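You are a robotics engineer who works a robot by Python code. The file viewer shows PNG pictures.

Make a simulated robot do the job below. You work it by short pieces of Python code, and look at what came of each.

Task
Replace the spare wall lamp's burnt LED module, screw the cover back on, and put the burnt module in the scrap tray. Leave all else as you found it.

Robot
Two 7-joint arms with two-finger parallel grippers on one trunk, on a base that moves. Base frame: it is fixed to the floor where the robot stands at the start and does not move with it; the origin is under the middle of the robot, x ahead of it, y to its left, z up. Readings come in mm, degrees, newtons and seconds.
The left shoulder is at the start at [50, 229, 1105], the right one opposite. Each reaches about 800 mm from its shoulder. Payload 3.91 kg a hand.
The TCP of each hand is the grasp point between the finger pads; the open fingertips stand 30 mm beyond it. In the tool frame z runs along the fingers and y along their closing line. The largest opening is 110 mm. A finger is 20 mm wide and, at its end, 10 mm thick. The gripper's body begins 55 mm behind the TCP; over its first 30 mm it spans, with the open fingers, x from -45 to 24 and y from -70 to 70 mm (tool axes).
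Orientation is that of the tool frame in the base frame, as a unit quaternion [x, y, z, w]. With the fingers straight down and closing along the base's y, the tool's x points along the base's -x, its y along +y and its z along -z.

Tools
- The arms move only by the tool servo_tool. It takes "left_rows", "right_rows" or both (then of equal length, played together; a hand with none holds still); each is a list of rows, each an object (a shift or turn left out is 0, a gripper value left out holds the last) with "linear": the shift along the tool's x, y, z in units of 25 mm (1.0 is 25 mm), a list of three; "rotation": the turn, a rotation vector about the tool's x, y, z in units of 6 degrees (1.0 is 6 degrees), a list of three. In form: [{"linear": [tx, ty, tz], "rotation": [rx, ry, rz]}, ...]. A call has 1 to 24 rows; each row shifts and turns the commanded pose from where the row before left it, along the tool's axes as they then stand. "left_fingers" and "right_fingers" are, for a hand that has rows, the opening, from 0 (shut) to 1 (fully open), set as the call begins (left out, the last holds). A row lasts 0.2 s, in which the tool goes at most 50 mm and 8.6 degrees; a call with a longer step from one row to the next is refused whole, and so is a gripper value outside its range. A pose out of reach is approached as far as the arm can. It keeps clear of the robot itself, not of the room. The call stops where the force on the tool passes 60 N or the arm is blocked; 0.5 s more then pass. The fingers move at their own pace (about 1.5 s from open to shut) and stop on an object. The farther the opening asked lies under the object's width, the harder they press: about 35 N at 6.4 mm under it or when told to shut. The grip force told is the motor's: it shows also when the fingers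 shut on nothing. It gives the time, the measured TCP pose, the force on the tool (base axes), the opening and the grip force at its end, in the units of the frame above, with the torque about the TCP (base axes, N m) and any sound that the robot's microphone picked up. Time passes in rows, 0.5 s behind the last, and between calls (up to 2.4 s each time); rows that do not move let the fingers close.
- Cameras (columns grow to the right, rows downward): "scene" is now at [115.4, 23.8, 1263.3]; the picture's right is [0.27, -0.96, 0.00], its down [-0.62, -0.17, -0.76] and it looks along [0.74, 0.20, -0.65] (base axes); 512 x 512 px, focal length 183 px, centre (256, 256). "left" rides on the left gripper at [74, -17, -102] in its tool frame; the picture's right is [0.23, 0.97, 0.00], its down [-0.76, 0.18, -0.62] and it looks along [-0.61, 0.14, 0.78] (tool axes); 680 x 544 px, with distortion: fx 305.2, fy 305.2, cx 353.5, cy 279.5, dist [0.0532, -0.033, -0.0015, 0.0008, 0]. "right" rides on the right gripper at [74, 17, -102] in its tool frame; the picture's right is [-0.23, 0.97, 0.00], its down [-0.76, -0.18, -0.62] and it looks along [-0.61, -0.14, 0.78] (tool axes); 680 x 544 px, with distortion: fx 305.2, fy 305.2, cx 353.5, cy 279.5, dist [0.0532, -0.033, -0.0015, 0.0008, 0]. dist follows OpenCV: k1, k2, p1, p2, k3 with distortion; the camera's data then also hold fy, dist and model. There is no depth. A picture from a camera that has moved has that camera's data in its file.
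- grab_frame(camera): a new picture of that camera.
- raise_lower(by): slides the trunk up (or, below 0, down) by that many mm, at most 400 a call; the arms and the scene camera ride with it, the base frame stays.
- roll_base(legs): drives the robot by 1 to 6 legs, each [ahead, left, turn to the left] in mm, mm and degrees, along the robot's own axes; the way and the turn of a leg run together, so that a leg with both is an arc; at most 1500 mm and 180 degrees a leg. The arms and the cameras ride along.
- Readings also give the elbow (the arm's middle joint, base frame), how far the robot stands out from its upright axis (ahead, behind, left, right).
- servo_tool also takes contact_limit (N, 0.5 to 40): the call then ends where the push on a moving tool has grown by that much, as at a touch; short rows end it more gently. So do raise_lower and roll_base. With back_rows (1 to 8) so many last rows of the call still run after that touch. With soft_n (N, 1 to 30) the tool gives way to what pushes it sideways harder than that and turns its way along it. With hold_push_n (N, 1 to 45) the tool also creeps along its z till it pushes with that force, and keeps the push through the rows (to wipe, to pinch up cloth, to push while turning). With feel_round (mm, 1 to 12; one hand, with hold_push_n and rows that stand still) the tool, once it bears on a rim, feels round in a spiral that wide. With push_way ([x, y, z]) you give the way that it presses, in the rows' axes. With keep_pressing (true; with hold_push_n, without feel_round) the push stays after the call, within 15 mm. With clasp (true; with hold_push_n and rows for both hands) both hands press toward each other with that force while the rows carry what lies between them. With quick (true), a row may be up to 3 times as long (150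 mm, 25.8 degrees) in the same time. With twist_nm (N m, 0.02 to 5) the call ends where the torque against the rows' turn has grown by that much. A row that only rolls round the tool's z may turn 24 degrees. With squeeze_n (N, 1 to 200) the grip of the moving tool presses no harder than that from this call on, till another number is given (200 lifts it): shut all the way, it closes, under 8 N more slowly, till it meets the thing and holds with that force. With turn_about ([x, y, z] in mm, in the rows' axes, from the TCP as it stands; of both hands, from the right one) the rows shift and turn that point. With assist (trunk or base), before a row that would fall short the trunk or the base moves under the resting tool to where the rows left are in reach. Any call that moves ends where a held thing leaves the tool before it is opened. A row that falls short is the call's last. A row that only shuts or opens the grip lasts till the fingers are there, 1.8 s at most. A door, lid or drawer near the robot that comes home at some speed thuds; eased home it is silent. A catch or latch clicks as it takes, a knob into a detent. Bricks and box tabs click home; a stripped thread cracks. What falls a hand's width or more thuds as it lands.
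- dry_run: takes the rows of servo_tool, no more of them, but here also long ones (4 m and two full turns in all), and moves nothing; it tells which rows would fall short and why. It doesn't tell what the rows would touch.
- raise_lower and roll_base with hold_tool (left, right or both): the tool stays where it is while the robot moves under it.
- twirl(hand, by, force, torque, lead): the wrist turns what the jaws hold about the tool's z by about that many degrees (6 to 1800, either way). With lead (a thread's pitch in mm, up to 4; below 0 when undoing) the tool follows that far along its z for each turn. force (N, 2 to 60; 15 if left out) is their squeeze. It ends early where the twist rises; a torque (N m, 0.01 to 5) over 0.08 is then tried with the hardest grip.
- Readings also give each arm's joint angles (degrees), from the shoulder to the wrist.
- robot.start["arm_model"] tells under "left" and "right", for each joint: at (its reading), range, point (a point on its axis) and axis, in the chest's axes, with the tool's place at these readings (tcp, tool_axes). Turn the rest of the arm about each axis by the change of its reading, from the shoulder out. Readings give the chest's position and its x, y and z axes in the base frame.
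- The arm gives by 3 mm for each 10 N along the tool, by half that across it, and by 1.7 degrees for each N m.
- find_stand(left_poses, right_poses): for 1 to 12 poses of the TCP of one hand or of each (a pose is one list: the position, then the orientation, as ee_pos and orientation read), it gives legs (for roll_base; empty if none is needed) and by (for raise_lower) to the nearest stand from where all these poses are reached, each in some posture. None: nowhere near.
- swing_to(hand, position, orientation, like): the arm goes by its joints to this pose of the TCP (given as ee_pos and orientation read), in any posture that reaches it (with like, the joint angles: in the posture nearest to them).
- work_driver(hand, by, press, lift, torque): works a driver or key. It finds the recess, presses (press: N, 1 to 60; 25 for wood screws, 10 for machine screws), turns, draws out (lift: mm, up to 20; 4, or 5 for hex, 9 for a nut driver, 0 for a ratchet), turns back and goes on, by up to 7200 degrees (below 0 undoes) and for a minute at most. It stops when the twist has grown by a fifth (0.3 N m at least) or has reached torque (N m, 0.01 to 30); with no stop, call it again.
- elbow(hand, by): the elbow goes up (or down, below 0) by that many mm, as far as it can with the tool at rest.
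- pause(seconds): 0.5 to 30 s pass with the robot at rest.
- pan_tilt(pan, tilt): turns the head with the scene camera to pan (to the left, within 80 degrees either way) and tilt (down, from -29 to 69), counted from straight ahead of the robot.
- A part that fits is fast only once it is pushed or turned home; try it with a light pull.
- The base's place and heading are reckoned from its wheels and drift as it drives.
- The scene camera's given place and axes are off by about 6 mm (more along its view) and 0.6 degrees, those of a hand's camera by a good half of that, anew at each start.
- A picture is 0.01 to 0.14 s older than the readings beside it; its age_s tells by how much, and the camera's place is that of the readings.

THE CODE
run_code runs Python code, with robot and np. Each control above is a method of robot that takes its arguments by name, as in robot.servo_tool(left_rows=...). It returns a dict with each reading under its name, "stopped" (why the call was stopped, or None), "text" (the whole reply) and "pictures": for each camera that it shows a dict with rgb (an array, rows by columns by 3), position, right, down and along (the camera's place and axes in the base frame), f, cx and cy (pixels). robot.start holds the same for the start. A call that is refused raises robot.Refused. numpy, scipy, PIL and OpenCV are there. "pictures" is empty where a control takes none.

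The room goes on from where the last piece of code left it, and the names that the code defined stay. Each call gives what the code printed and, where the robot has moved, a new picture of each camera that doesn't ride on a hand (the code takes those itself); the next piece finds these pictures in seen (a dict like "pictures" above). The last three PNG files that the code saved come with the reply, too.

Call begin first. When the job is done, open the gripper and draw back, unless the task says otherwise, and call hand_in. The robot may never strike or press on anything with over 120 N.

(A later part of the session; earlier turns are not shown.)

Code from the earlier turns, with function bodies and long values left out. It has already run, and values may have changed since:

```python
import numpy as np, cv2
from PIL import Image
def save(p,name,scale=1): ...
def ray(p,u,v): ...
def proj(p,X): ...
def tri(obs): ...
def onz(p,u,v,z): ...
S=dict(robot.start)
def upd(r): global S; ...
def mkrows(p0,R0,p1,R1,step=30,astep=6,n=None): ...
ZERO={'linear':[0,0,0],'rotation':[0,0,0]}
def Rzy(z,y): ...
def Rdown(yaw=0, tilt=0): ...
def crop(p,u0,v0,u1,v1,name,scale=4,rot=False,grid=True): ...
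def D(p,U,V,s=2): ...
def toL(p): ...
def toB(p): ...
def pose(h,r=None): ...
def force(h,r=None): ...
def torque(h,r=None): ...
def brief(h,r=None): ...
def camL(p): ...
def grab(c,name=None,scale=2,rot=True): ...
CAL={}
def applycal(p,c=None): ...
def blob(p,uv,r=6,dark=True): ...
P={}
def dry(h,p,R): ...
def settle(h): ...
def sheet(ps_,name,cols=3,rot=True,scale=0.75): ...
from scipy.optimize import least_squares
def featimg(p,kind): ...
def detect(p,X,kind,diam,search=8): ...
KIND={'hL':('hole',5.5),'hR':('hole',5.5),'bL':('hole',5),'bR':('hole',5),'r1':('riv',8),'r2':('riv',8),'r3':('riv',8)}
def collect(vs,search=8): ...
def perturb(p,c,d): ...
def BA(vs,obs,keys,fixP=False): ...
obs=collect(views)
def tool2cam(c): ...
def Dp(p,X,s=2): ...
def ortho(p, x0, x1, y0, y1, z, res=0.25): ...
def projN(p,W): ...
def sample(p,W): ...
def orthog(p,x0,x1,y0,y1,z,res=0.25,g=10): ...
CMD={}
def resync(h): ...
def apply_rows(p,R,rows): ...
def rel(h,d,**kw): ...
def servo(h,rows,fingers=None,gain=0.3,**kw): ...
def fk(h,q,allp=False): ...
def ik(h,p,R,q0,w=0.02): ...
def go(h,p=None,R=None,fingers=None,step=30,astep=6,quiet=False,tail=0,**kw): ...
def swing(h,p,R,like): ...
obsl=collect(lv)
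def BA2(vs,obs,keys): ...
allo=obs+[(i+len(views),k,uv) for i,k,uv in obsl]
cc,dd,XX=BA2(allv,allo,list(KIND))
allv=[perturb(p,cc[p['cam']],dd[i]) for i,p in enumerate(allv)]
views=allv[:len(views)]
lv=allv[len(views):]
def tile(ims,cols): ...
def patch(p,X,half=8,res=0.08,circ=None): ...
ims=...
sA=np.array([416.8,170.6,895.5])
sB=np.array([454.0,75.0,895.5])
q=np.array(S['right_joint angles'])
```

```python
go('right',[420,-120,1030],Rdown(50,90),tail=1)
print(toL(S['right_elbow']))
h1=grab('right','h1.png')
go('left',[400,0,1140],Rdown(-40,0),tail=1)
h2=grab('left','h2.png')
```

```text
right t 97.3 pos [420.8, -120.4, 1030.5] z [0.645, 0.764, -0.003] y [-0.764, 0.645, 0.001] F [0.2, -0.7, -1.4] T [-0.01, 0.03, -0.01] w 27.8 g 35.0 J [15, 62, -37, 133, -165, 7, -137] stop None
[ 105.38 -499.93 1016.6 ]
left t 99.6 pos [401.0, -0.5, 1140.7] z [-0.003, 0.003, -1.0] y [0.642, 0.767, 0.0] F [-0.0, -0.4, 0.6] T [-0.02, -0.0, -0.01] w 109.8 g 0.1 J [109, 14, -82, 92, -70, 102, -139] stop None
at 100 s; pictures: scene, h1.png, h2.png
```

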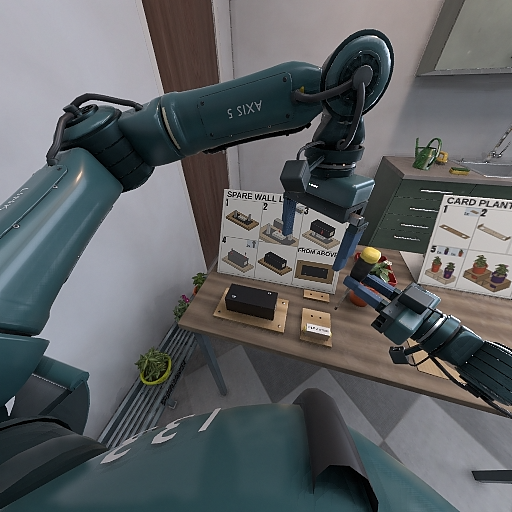

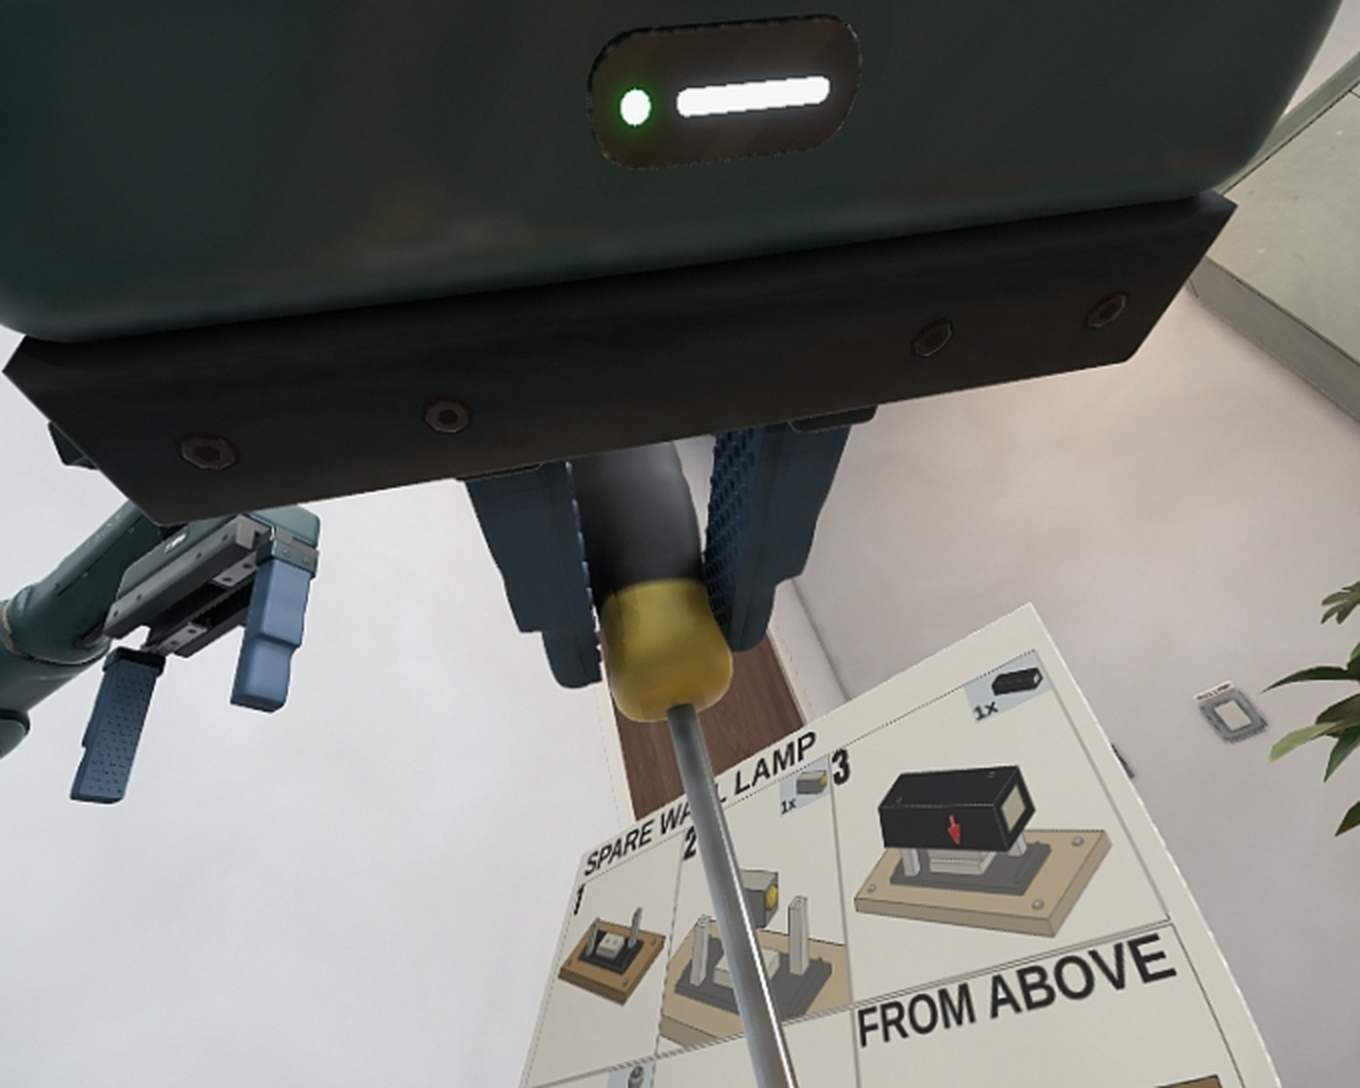

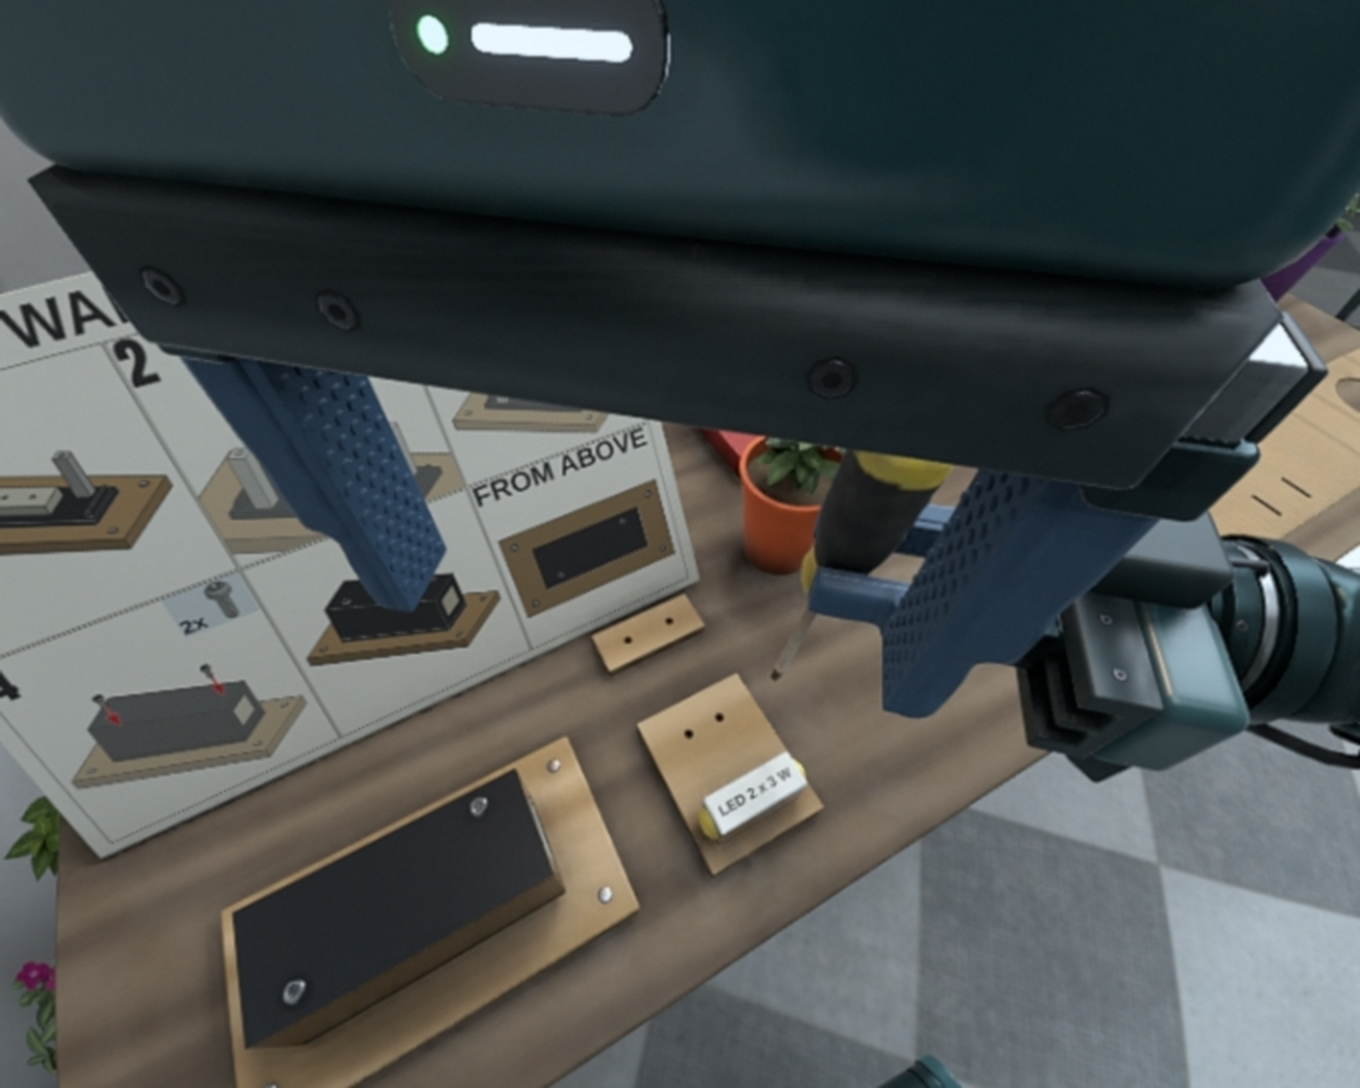

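```python
go('left',[380,20,1090],Rdown(-55,35),tail=1)
h3=grab('left','h3.png')
go('left',[470,10,1100],Rdown(-85,35),tail=1)
h4=grab('left','h4.png')
h1=grab('right')
```

```text
left t 101.5 pos [379.4, 18.6, 1090.8] z [0.332, -0.472, -0.817] y [0.821, 0.571, 0.004] F [-0.4, -0.8, 0.0] T [0.0, 0.04, -0.02] w 109.8 g 0.0 J [96, 38, -78, 128, -97, 71, -142] stop None
left t 102.6 pos [425.9, 15.8, 1095.9] z [0.19, -0.544, -0.818] y [0.946, 0.325, 0.003] F [0.1, -0.3, -0.1] T [-0.02, -0.0, 0.0] w 109.8 g 0.0 J [88, 35, -70, 113, -88, 74, -173] stop None

right_width: 27.8
right_gripper_force: 34.7
right_joint angles: [15.7, 62.9, -36.6, 133.2, -162.2, 6.7, -139.5]
right_elbow: [129.7, -401.0, 1017.7]
left joints allow a turn about the tool's z of: [0.0, -340.0]
trunk travel left (down, up): [-380.0, 123.0]
robot x, y, heading: [123.4, 114.5, -11.6]
stands out: [496.0, 295.0, 459.0, 571.0]
chest position: [123.2, 112.1, 1157.7]
chest axes: [[0.9803, -0.1977, 0.0006], [0.1977, 0.9803, -0.0002], [-0.0006, 0.0003, 1.0]]
head pan, tilt: [15.4, 40.3]
Traceback (most recent call last):
  File "code28", line 4, in <module>
    go('left',[470,10,1100],Rdown(-85,35),tail=1)
    ~~^^^^^^^^^^^^^^^^^^^^^^^^^^^^^^^^^^^^^^^^^^^
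  File "code21", line 12, in go
    brief(h); print(r['text'][-500:]); raise RuntimeError('short')
                                       ^^^^^^^^^^^^^^^^^^^^^^^^^^^
RuntimeError: short
at 103 s; pictures: scene, h3.png
```

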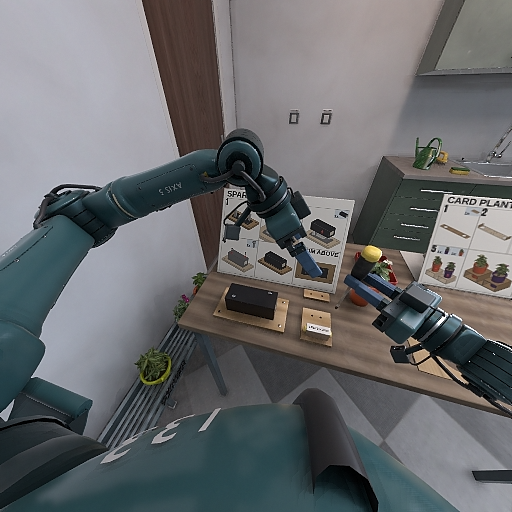

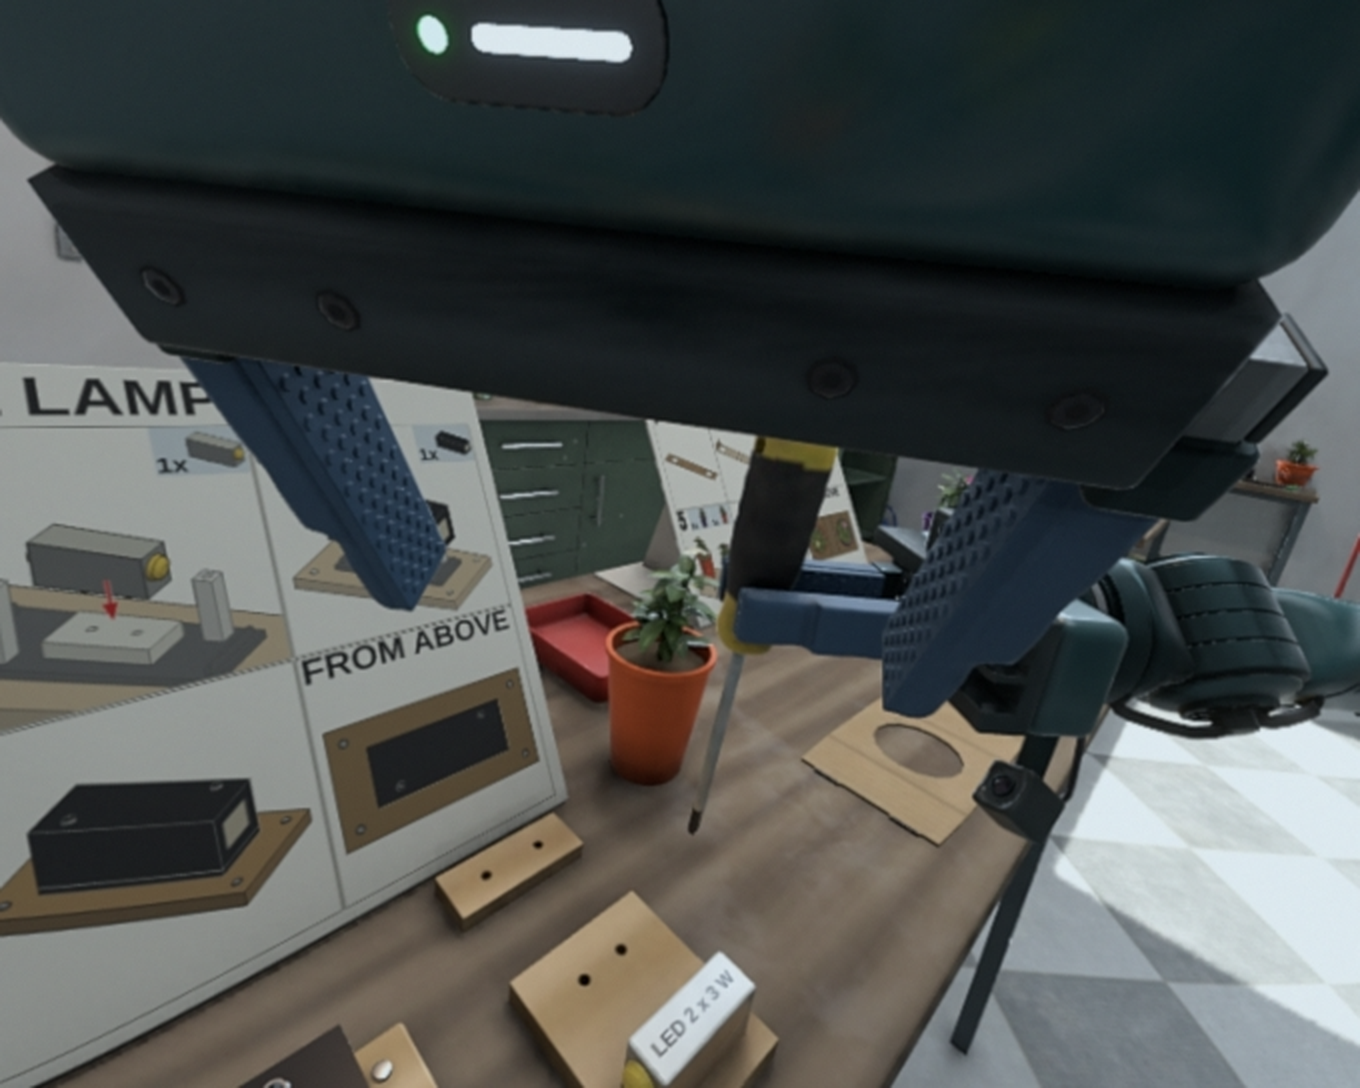

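```python
resync('left')
h4=grab('left'); h1=grab('right')
def plane(p,O,e1,e2,a0,a1,b0,b1,res=0.2,g=10):
    # image: right = e1, down = e2
    A,B=np.meshgrid(np.arange(a0,a1,res),np.arange(b0,b1,res))
    W=np.array(O)+A[...,None]*np.array(e1)+B[...,None]*np.array(e2)
    a=sample(p,W).copy()
    if g:
        for x in range(int(np.ceil(a0/g))*g,int(a1)+1,g):
            cx=int(round((x-a0)/res)); cv2.putText(a,str(x),(cx-10,10),0,0.35,(0,255,255),1)
            for y in range(int(np.ceil(b0/g))*g,int(b1)+1,g):
                cv2.circle(a,(cx,int(round((y-b0)/res))),1,(0,255,255) if (x and y) else (255,0,0),-1)
        for y in range(int(np.ceil(b0/g))*g,int(b1)+1,g): cv2.putText(a,str(y),(0,int(round((y-b0)/res))+4),0,0.35,(0,255,255),1)
    return a
tp,R=pose('right'); M=R.as_matrix()
ims=[plane(p,tp,M[:,0],M[:,2],-95,140,-5,45) for p in (h2,h3,h4)]
ims.append(plane(h1,tp+M[:,2]*20.5,M[:,0]+0.06*M[:,2],M[:,1],-95,140,-25,25))
Image.fromarray(np.vstack(ims)).save('o.png')
```

```text
at 103 s; pictures: o.png
```

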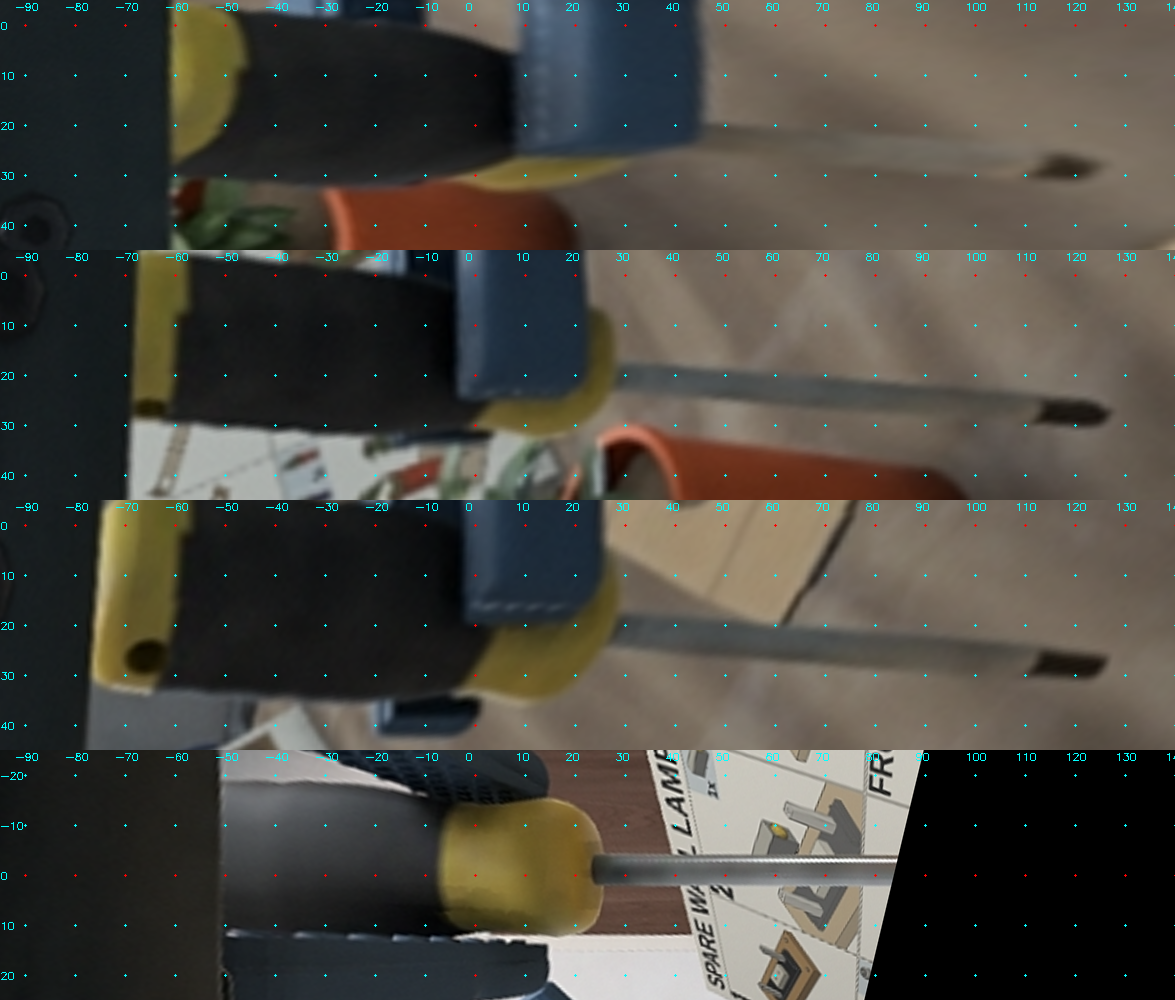

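```python
go('left',[410,50,1170],Rdown(-20,5))
go('right',[420,-120,1030],Rdown(50,85.7),tail=1)
tp,R=CMD['right']; ax=R.apply([1,0,0.075]); ax/=np.linalg.norm(ax); G=tp+R.apply([-46,0,18-46*.075]); print(ax,G)
go('left',[G[0],G[1]+60,1175],Rdown(50,0),fingers=0.5)
go('left',G+[0,0,80],Rdown(50,0),tail=1)
h5=grab('left','h5.png'); h6=grab('right','h6.png'); brief('right')
```

```text
left t 105.0 pos [412.2, 52.2, 1169.1] z [0.08, -0.03, -0.996] y [0.334, 0.943, -0.001] F [1.3, 1.2, -0.5] T [-0.01, 0.02, 0.0] w 109.8 g 0.0 J [112, 24, -80, 97, -71, 102, -122] stop None
right t 105.7 pos [420.3, -120.9, 1031.4] z [0.642, 0.763, -0.074] y [-0.765, 0.644, 0.003] F [0.7, 0.1, -0.8] T [-0.03, 0.01, -0.02] w 27.8 g 34.5 J [22, 66, -42, 134, -159, 10, -139] stop None
[-0.  0. -1.] [ 431.68 -106.57 1075.21]
left t 108.5 pos [434.3, -49.6, 1174.5] z [0.0, 0.0, -1.0] y [-0.769, 0.639, 0.0] F [0.2, -0.2, 0.4] T [-0.01, 0.02, 0.0] w 55.6 g 0.0 J [117, 3, -89, 73, -64, 100, -57] stop None
left t 109.6 pos [429.1, -103.3, 1153.3] z [0.003, -0.001, -1.0] y [-0.768, 0.64, -0.003] F [0.5, 0.0, 0.3] T [-0.02, 0.01, -0.01] w 55.6 g 0.2 J [116, -6, -90, 65, -66, 98, -57] stop None
right t 109.6 pos [420.4, -120.8, 1031.1] z [0.642, 0.763, -0.074] y [-0.765, 0.644, 0.003] F [-0.5, 0.2, -0.8] T [0.01, 0.0, 0.0] w 27.8 g 34.9 J [22, 65, -42, 134, -159, 10, -139] stop None
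at 110 s; pictures: scene, h5.png, h6.png
```

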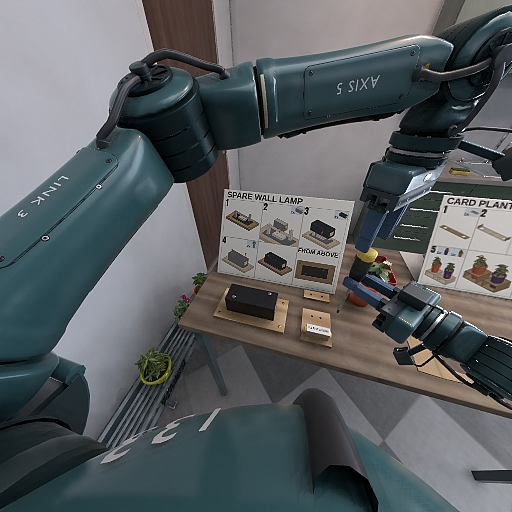

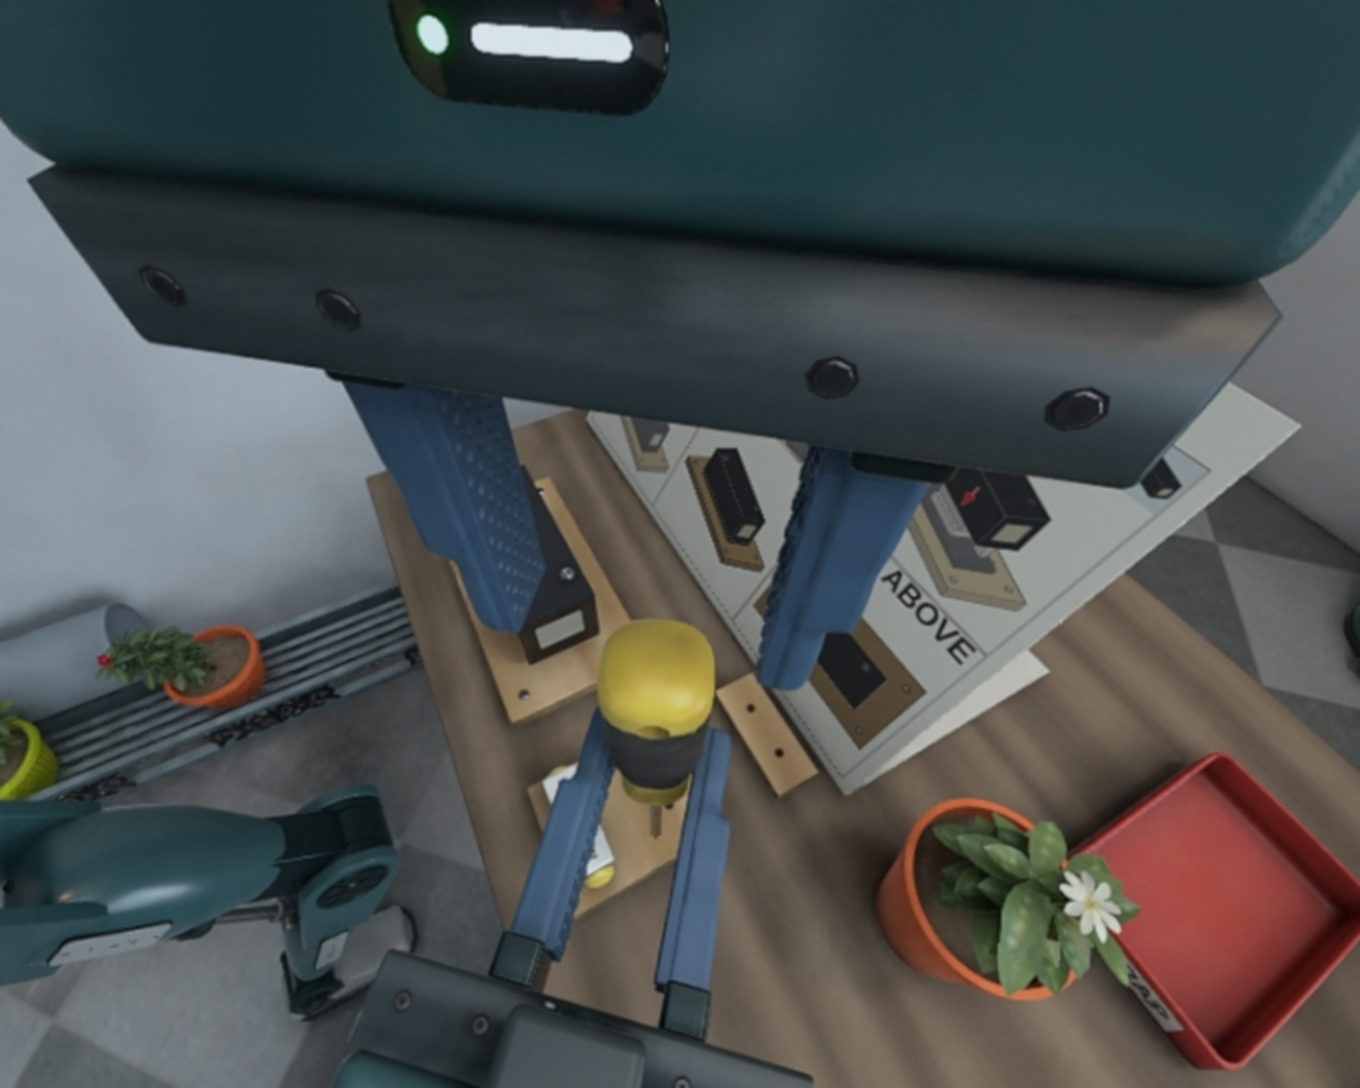

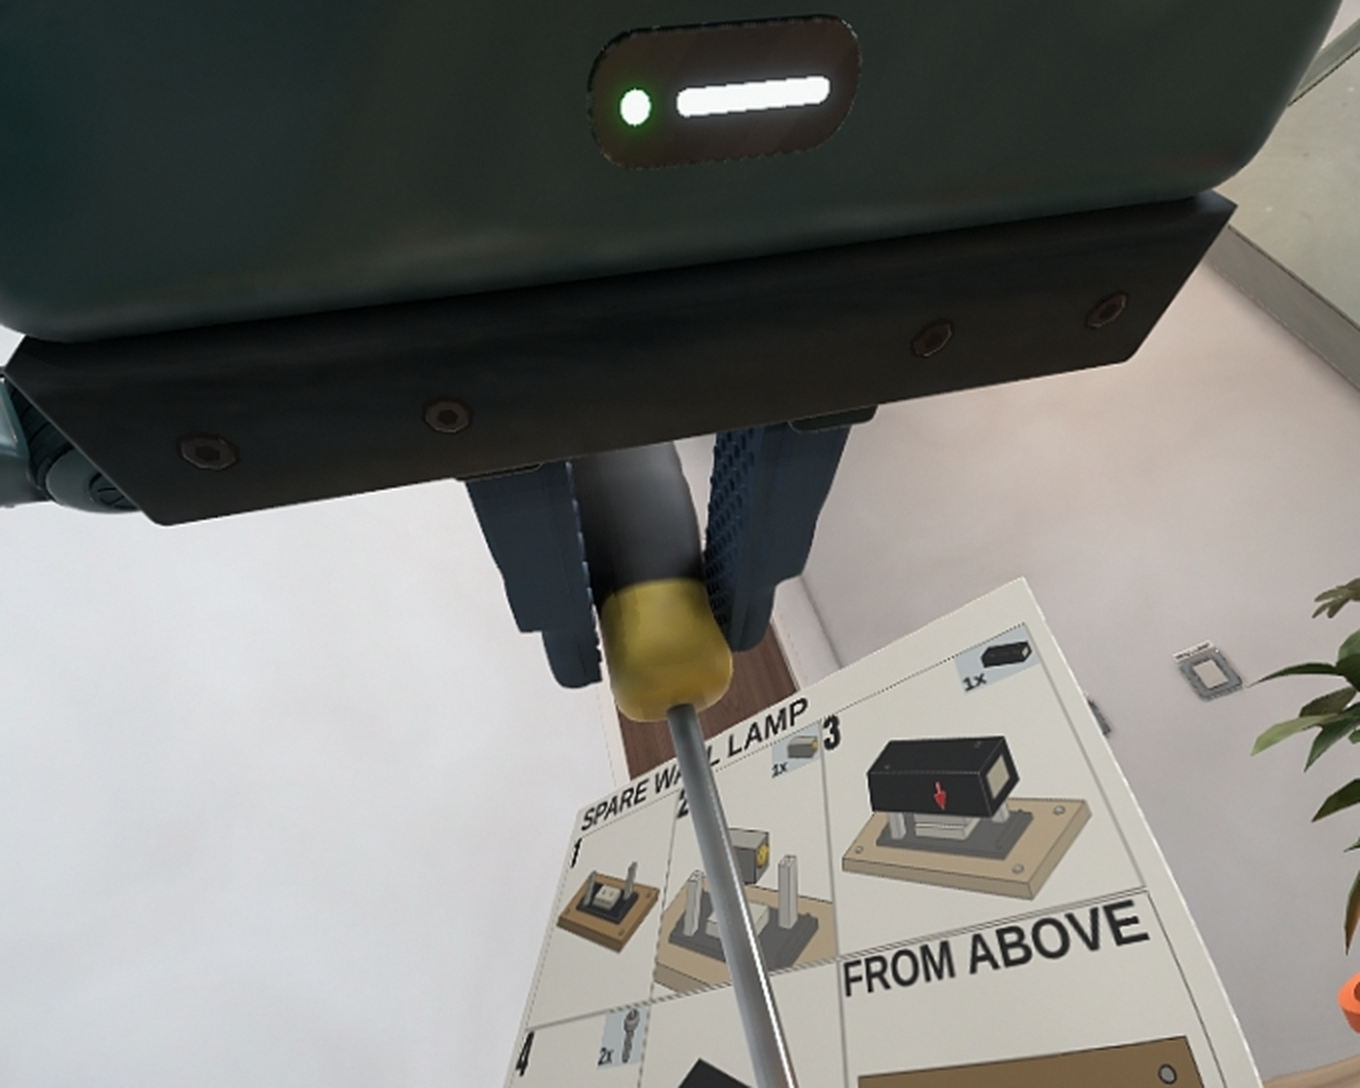

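```python
settle('left'); brief('left'); print(CMD['left'][0])
go('left',G+[0,0,30],Rdown(50,0),step=12,tail=2)
go('left',G+[0,0,0],Rdown(50,0),step=6,tail=2,contact_limit=6)
print(G,CMD['left'][0]); brief('right')
h5=grab('left','h5.png'); h6=grab('right')
tp,R=pose('left'); M=R.as_matrix()
a=plane(h5,tp,M[:,2],M[:,1],-50,185,-40,40)
tpr,Rr=pose('right'); Mr=Rr.as_matrix()
b=plane(h6,tp,M[:,2],M[:,1],-50,185,-40,40)
Image.fromarray(np.vstack([a,b])).save('o.png')
```

```text
left t 109.8 pos [429.1, -103.6, 1153.4] z [0.001, -0.002, -1.0] y [-0.766, 0.642, -0.002] F [0.7, -0.5, 0.7] T [-0.04, -0.06, 0.02] w 55.6 g 0.0 J [116, -6, -90, 65, -66, 98, -57] stop None
[ 429.1  -103.42 1153.33]
left t 111.3 pos [432.5, -105.9, 1106.0] z [0.003, -0.001, -1.0] y [-0.761, 0.649, -0.003] F [-0.9, -1.0, -0.6] T [0.04, -0.02, 0.02] w 55.6 g 0.1 J [112, -6, -93, 69, -68, 93, -56] stop None
left t 113.1 pos [432.2, -108.2, 1076.2] z [0.003, -0.001, -1.0] y [-0.761, 0.649, -0.003] F [0.1, 0.5, 0.1] T [0.01, -0.03, 0.0] w 55.6 g 0.2 J [109, -6, -95, 71, -70, 90, -54] stop None
[ 431.68 -106.57 1075.21] [ 431.85 -107.05 1075.5 ]
right t 113.1 pos [420.5, -121.1, 1031.1] z [0.643, 0.763, -0.071] y [-0.764, 0.645, 0.004] F [0.3, 0.9, -1.4] T [-0.03, -0.01, 0.01] w 27.8 g 35.1 J [22, 66, -42, 134, -159, 10, -139] stop None
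at 113 s; pictures: scene, h5.png, o.png
```

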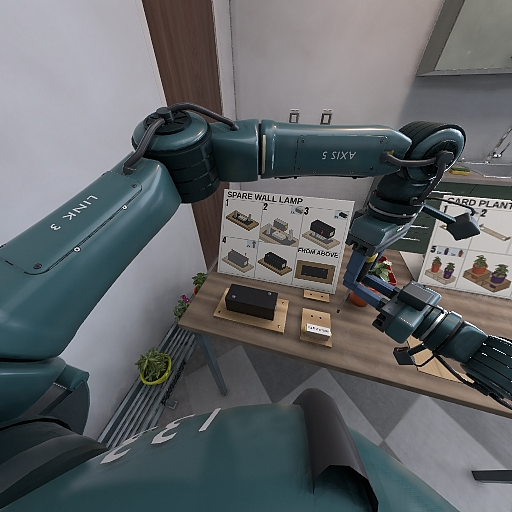

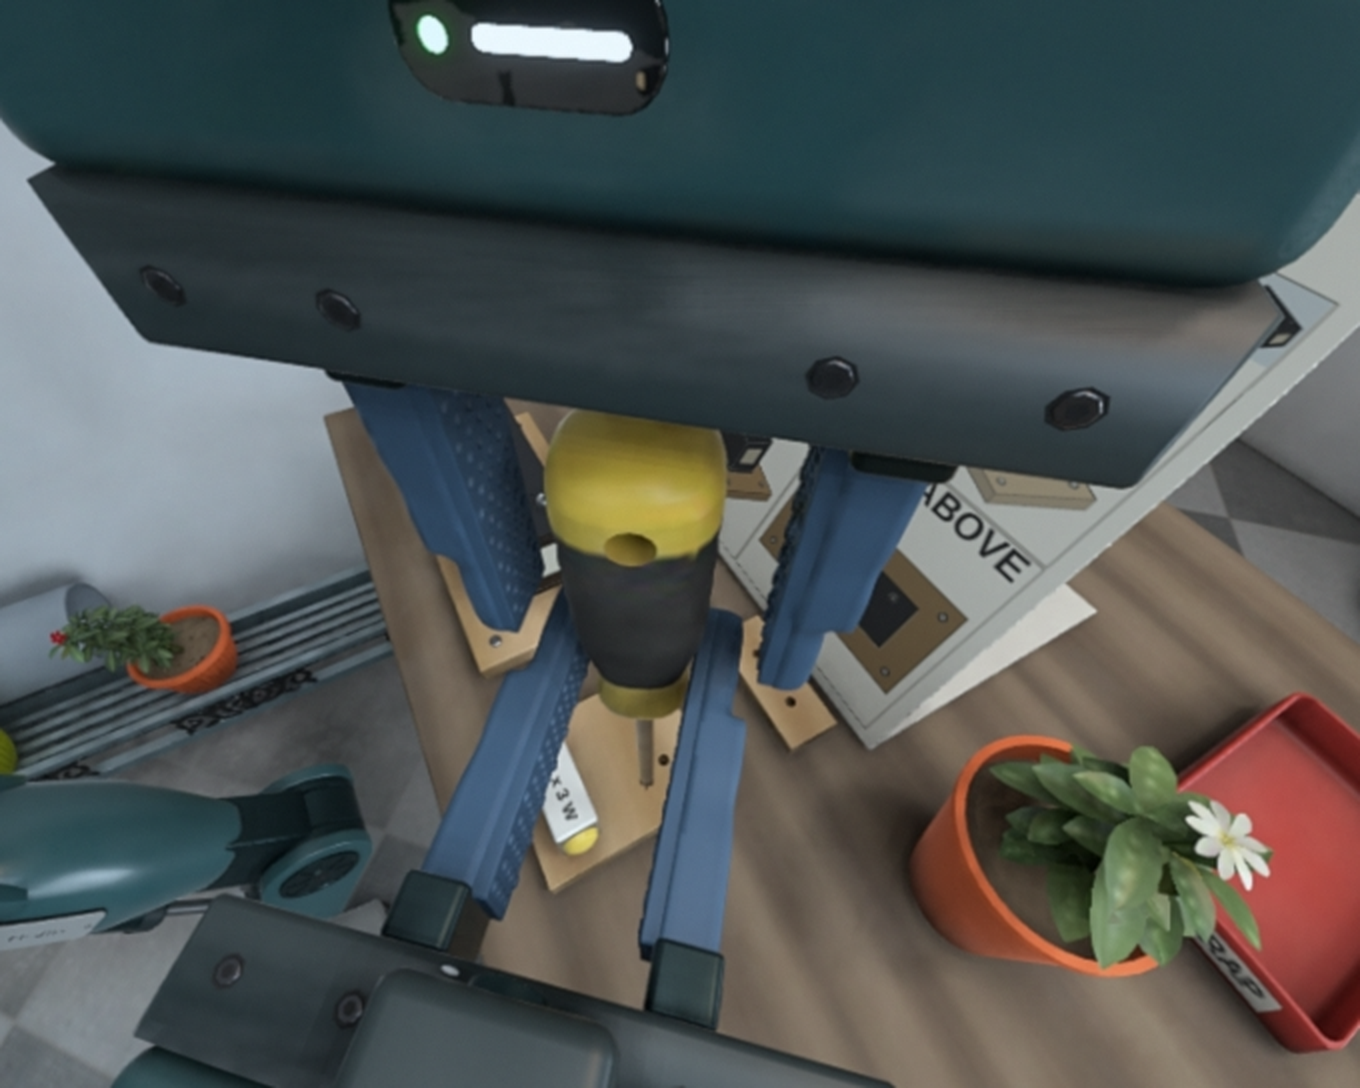

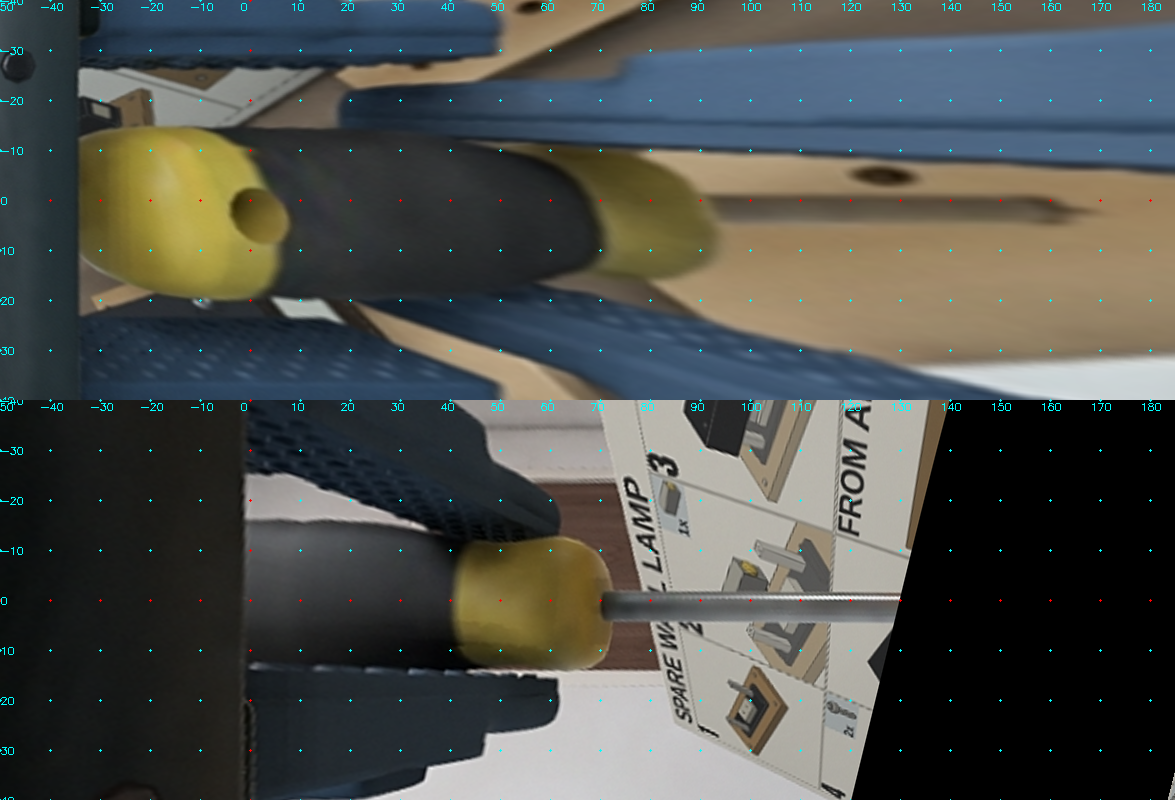

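```python
servo('left',[{'linear':[0,1.6/25,0]},ZERO]); brief('left')
servo('left',[ZERO]*7,fingers=0.0); brief('left'); brief('right')
HO={'left':pose('left'),'right':pose('right'),'jr':S['right_joint angles'],'jl':S['left_joint angles']}
assert 26<S['left_width']<36 and S['left_gripper_force']>25
servo('right',[ZERO]*5,fingers=0.55); brief('left'); brief('right')
tp,R=CMD['right']
go('right',tp+R.apply([0,0,-70]),step=15,tail=1)
h7=grab('right','h7.png'); h8=grab('left','h8.png')
```

```text
left t 113.6 pos [430.9, -106.9, 1076.8] z [0.003, -0.001, -1.0] y [-0.761, 0.649, -0.003] F [0.1, 0.3, -0.3] T [-0.02, -0.02, 0.02] w 55.6 g 0.0 J [110, -5, -95, 72, -70, 90, -54] stop None
left t 115.6 pos [430.2, -107.7, 1078.2] z [-0.0, 0.004, -1.0] y [-0.762, 0.647, 0.003] F [1.0, 0.1, 0.2] T [-0.05, -0.03, -0.09] w 32.9 g 34.7 J [110, -6, -95, 71, -69, 90, -54] stop None
right t 115.6 pos [420.3, -121.1, 1031.0] z [0.641, 0.764, -0.071] y [-0.766, 0.643, 0.004] F [-0.9, 0.2, -1.3] T [0.04, 0.01, 0.03] w 27.8 g 34.9 J [22, 66, -42, 134, -159, 10, -139] stop None
left t 117.4 pos [430.1, -107.7, 1077.9] z [-0.0, 0.004, -1.0] y [-0.765, 0.644, 0.003] F [-0.5, 0.2, -0.5] T [0.01, -0.02, 0.01] w 32.9 g 34.5 J [110, -6, -95, 71, -69, 90, -54] stop None
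right t 117.4 pos [420.3, -121.1, 1031.0] z [0.639, 0.766, -0.071] y [-0.768, 0.641, 0.004] F [0.1, -0.8, 0.4] T [-0.01, -0.01, -0.02] w 60.7 g 0.1 J [22, 66, -42, 134, -159, 10, -139] stop None
right t 118.8 pos [374.2, -171.2, 1035.8] z [0.636, 0.768, -0.073] y [-0.77, 0.638, 0.005] F [-0.2, -0.4, -0.1] T [-0.01, -0.01, 0.01] w 60.7 g 0.1 J [-22, 77, -2, 140, -157, -2, -139] stop None
at 119 s; pictures: scene, h7.png, h8.png
```

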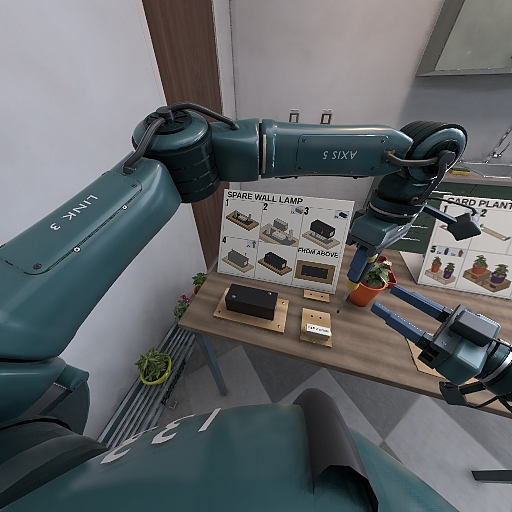

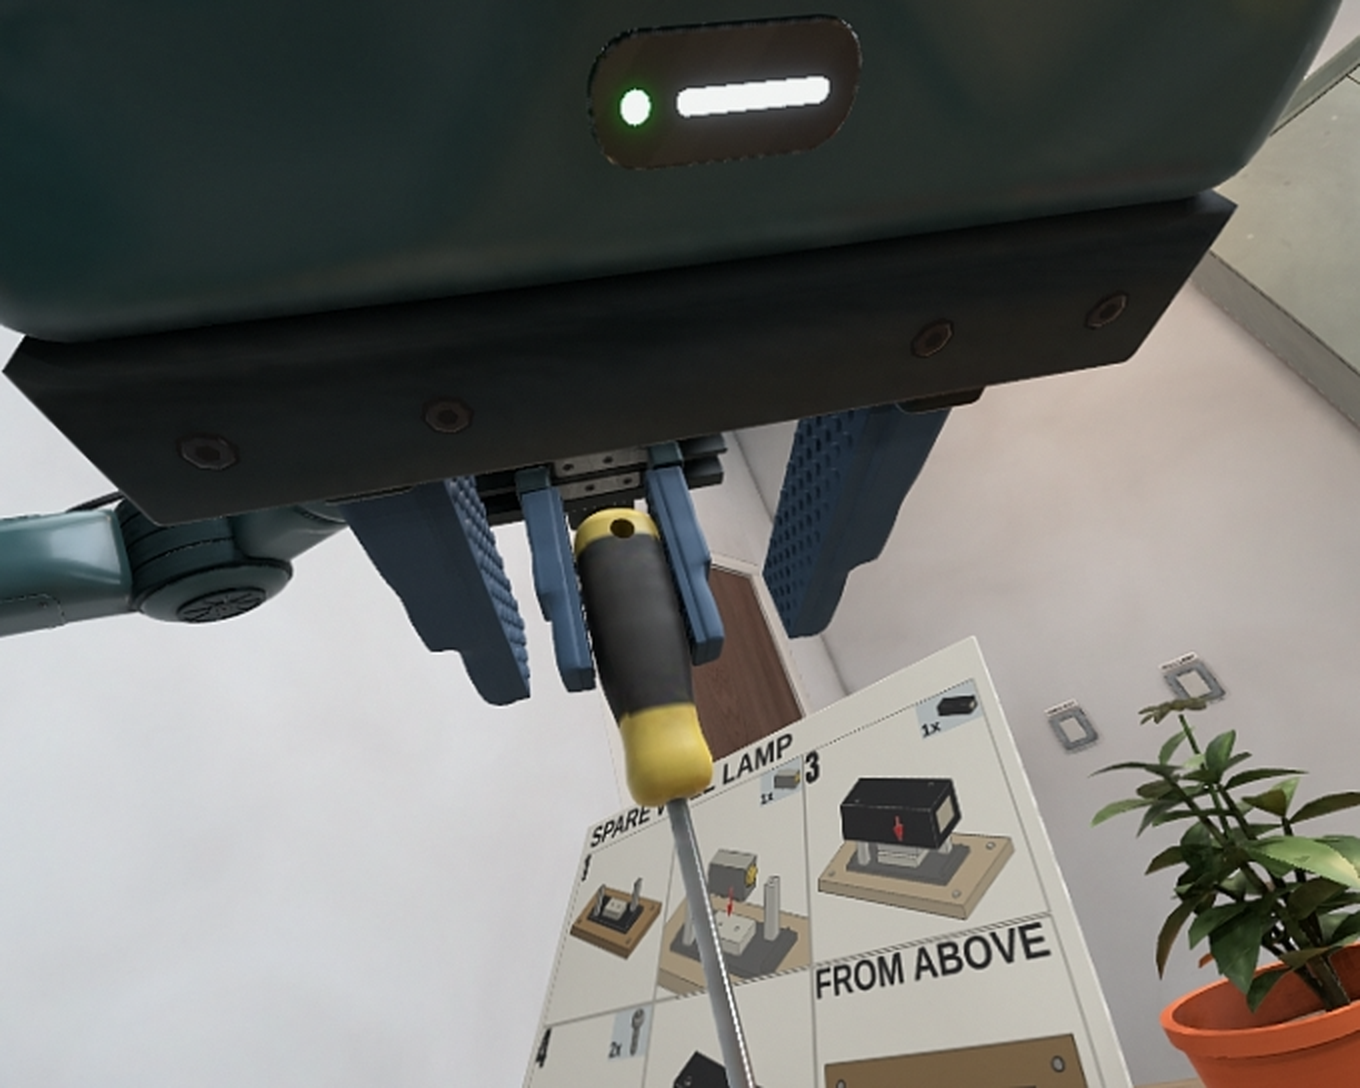

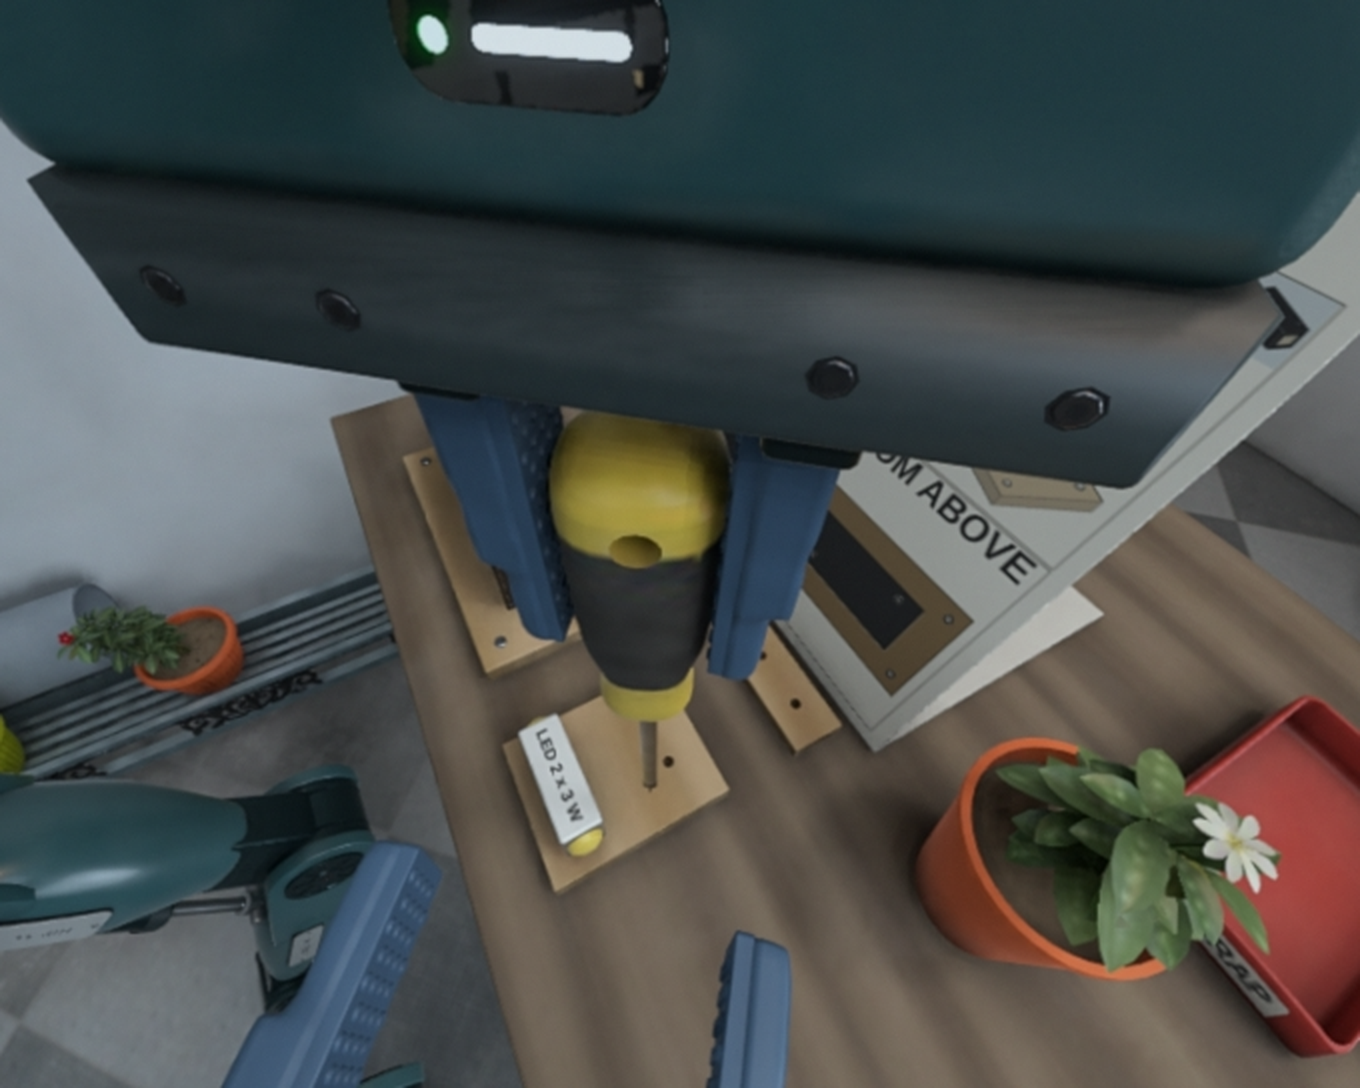

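```python
rel('left',[0,0,25])
go('left',[sB[0],sB[1],1097],Rdown(90,0),tail=1)
go('right',[400,-120,1010],Rdown(50,55),fingers=1.0)
go('right',[405,0,955],Rdown(55,50),tail=1)
t1=grab('right','t1.png'); t1['L']=pose('left'); print(toL(S['right_elbow']))
```

```text
left t 119.4 pos [431.6, -106.6, 1102.1] z [-0.0, 0.004, -1.0] y [-0.765, 0.644, 0.003] F [0.3, 0.2, -0.9] T [-0.02, 0.05, -0.01] w 32.9 g 35.3 J [112, -6, -93, 69, -68, 93, -55] stop None
left t 121.2 pos [451.6, 74.7, 1097.4] z [-0.003, -0.003, -1.0] y [-1.0, -0.001, 0.003] F [0.5, 0.3, -0.7] T [-0.01, -0.03, 0.0] w 32.9 g 35.3 J [115, 25, -100, 93, -67, 90, -24] stop None
right t 122.9 pos [399.1, -120.5, 1010.8] z [0.528, 0.624, -0.576] y [-0.764, 0.645, -0.003] F [-1.0, -0.0, 0.3] T [-0.02, 0.02, 0.0] w 110.2 g 0.1 J [39, 62, -44, 139, -122, 52, -160] stop None
right t 124.4 pos [402.9, 0.3, 951.4] z [0.442, 0.629, -0.639] y [-0.818, 0.575, -0.001] F [0.6, 0.4, -0.6] T [0.01, 0.02, -0.02] w 110.2 g 0.1 J [43, 35, -59, 128, -140, 65, -157] stop None
[ 241.47 -388.86  974.5 ]
at 124 s; pictures: scene, t1.png
```

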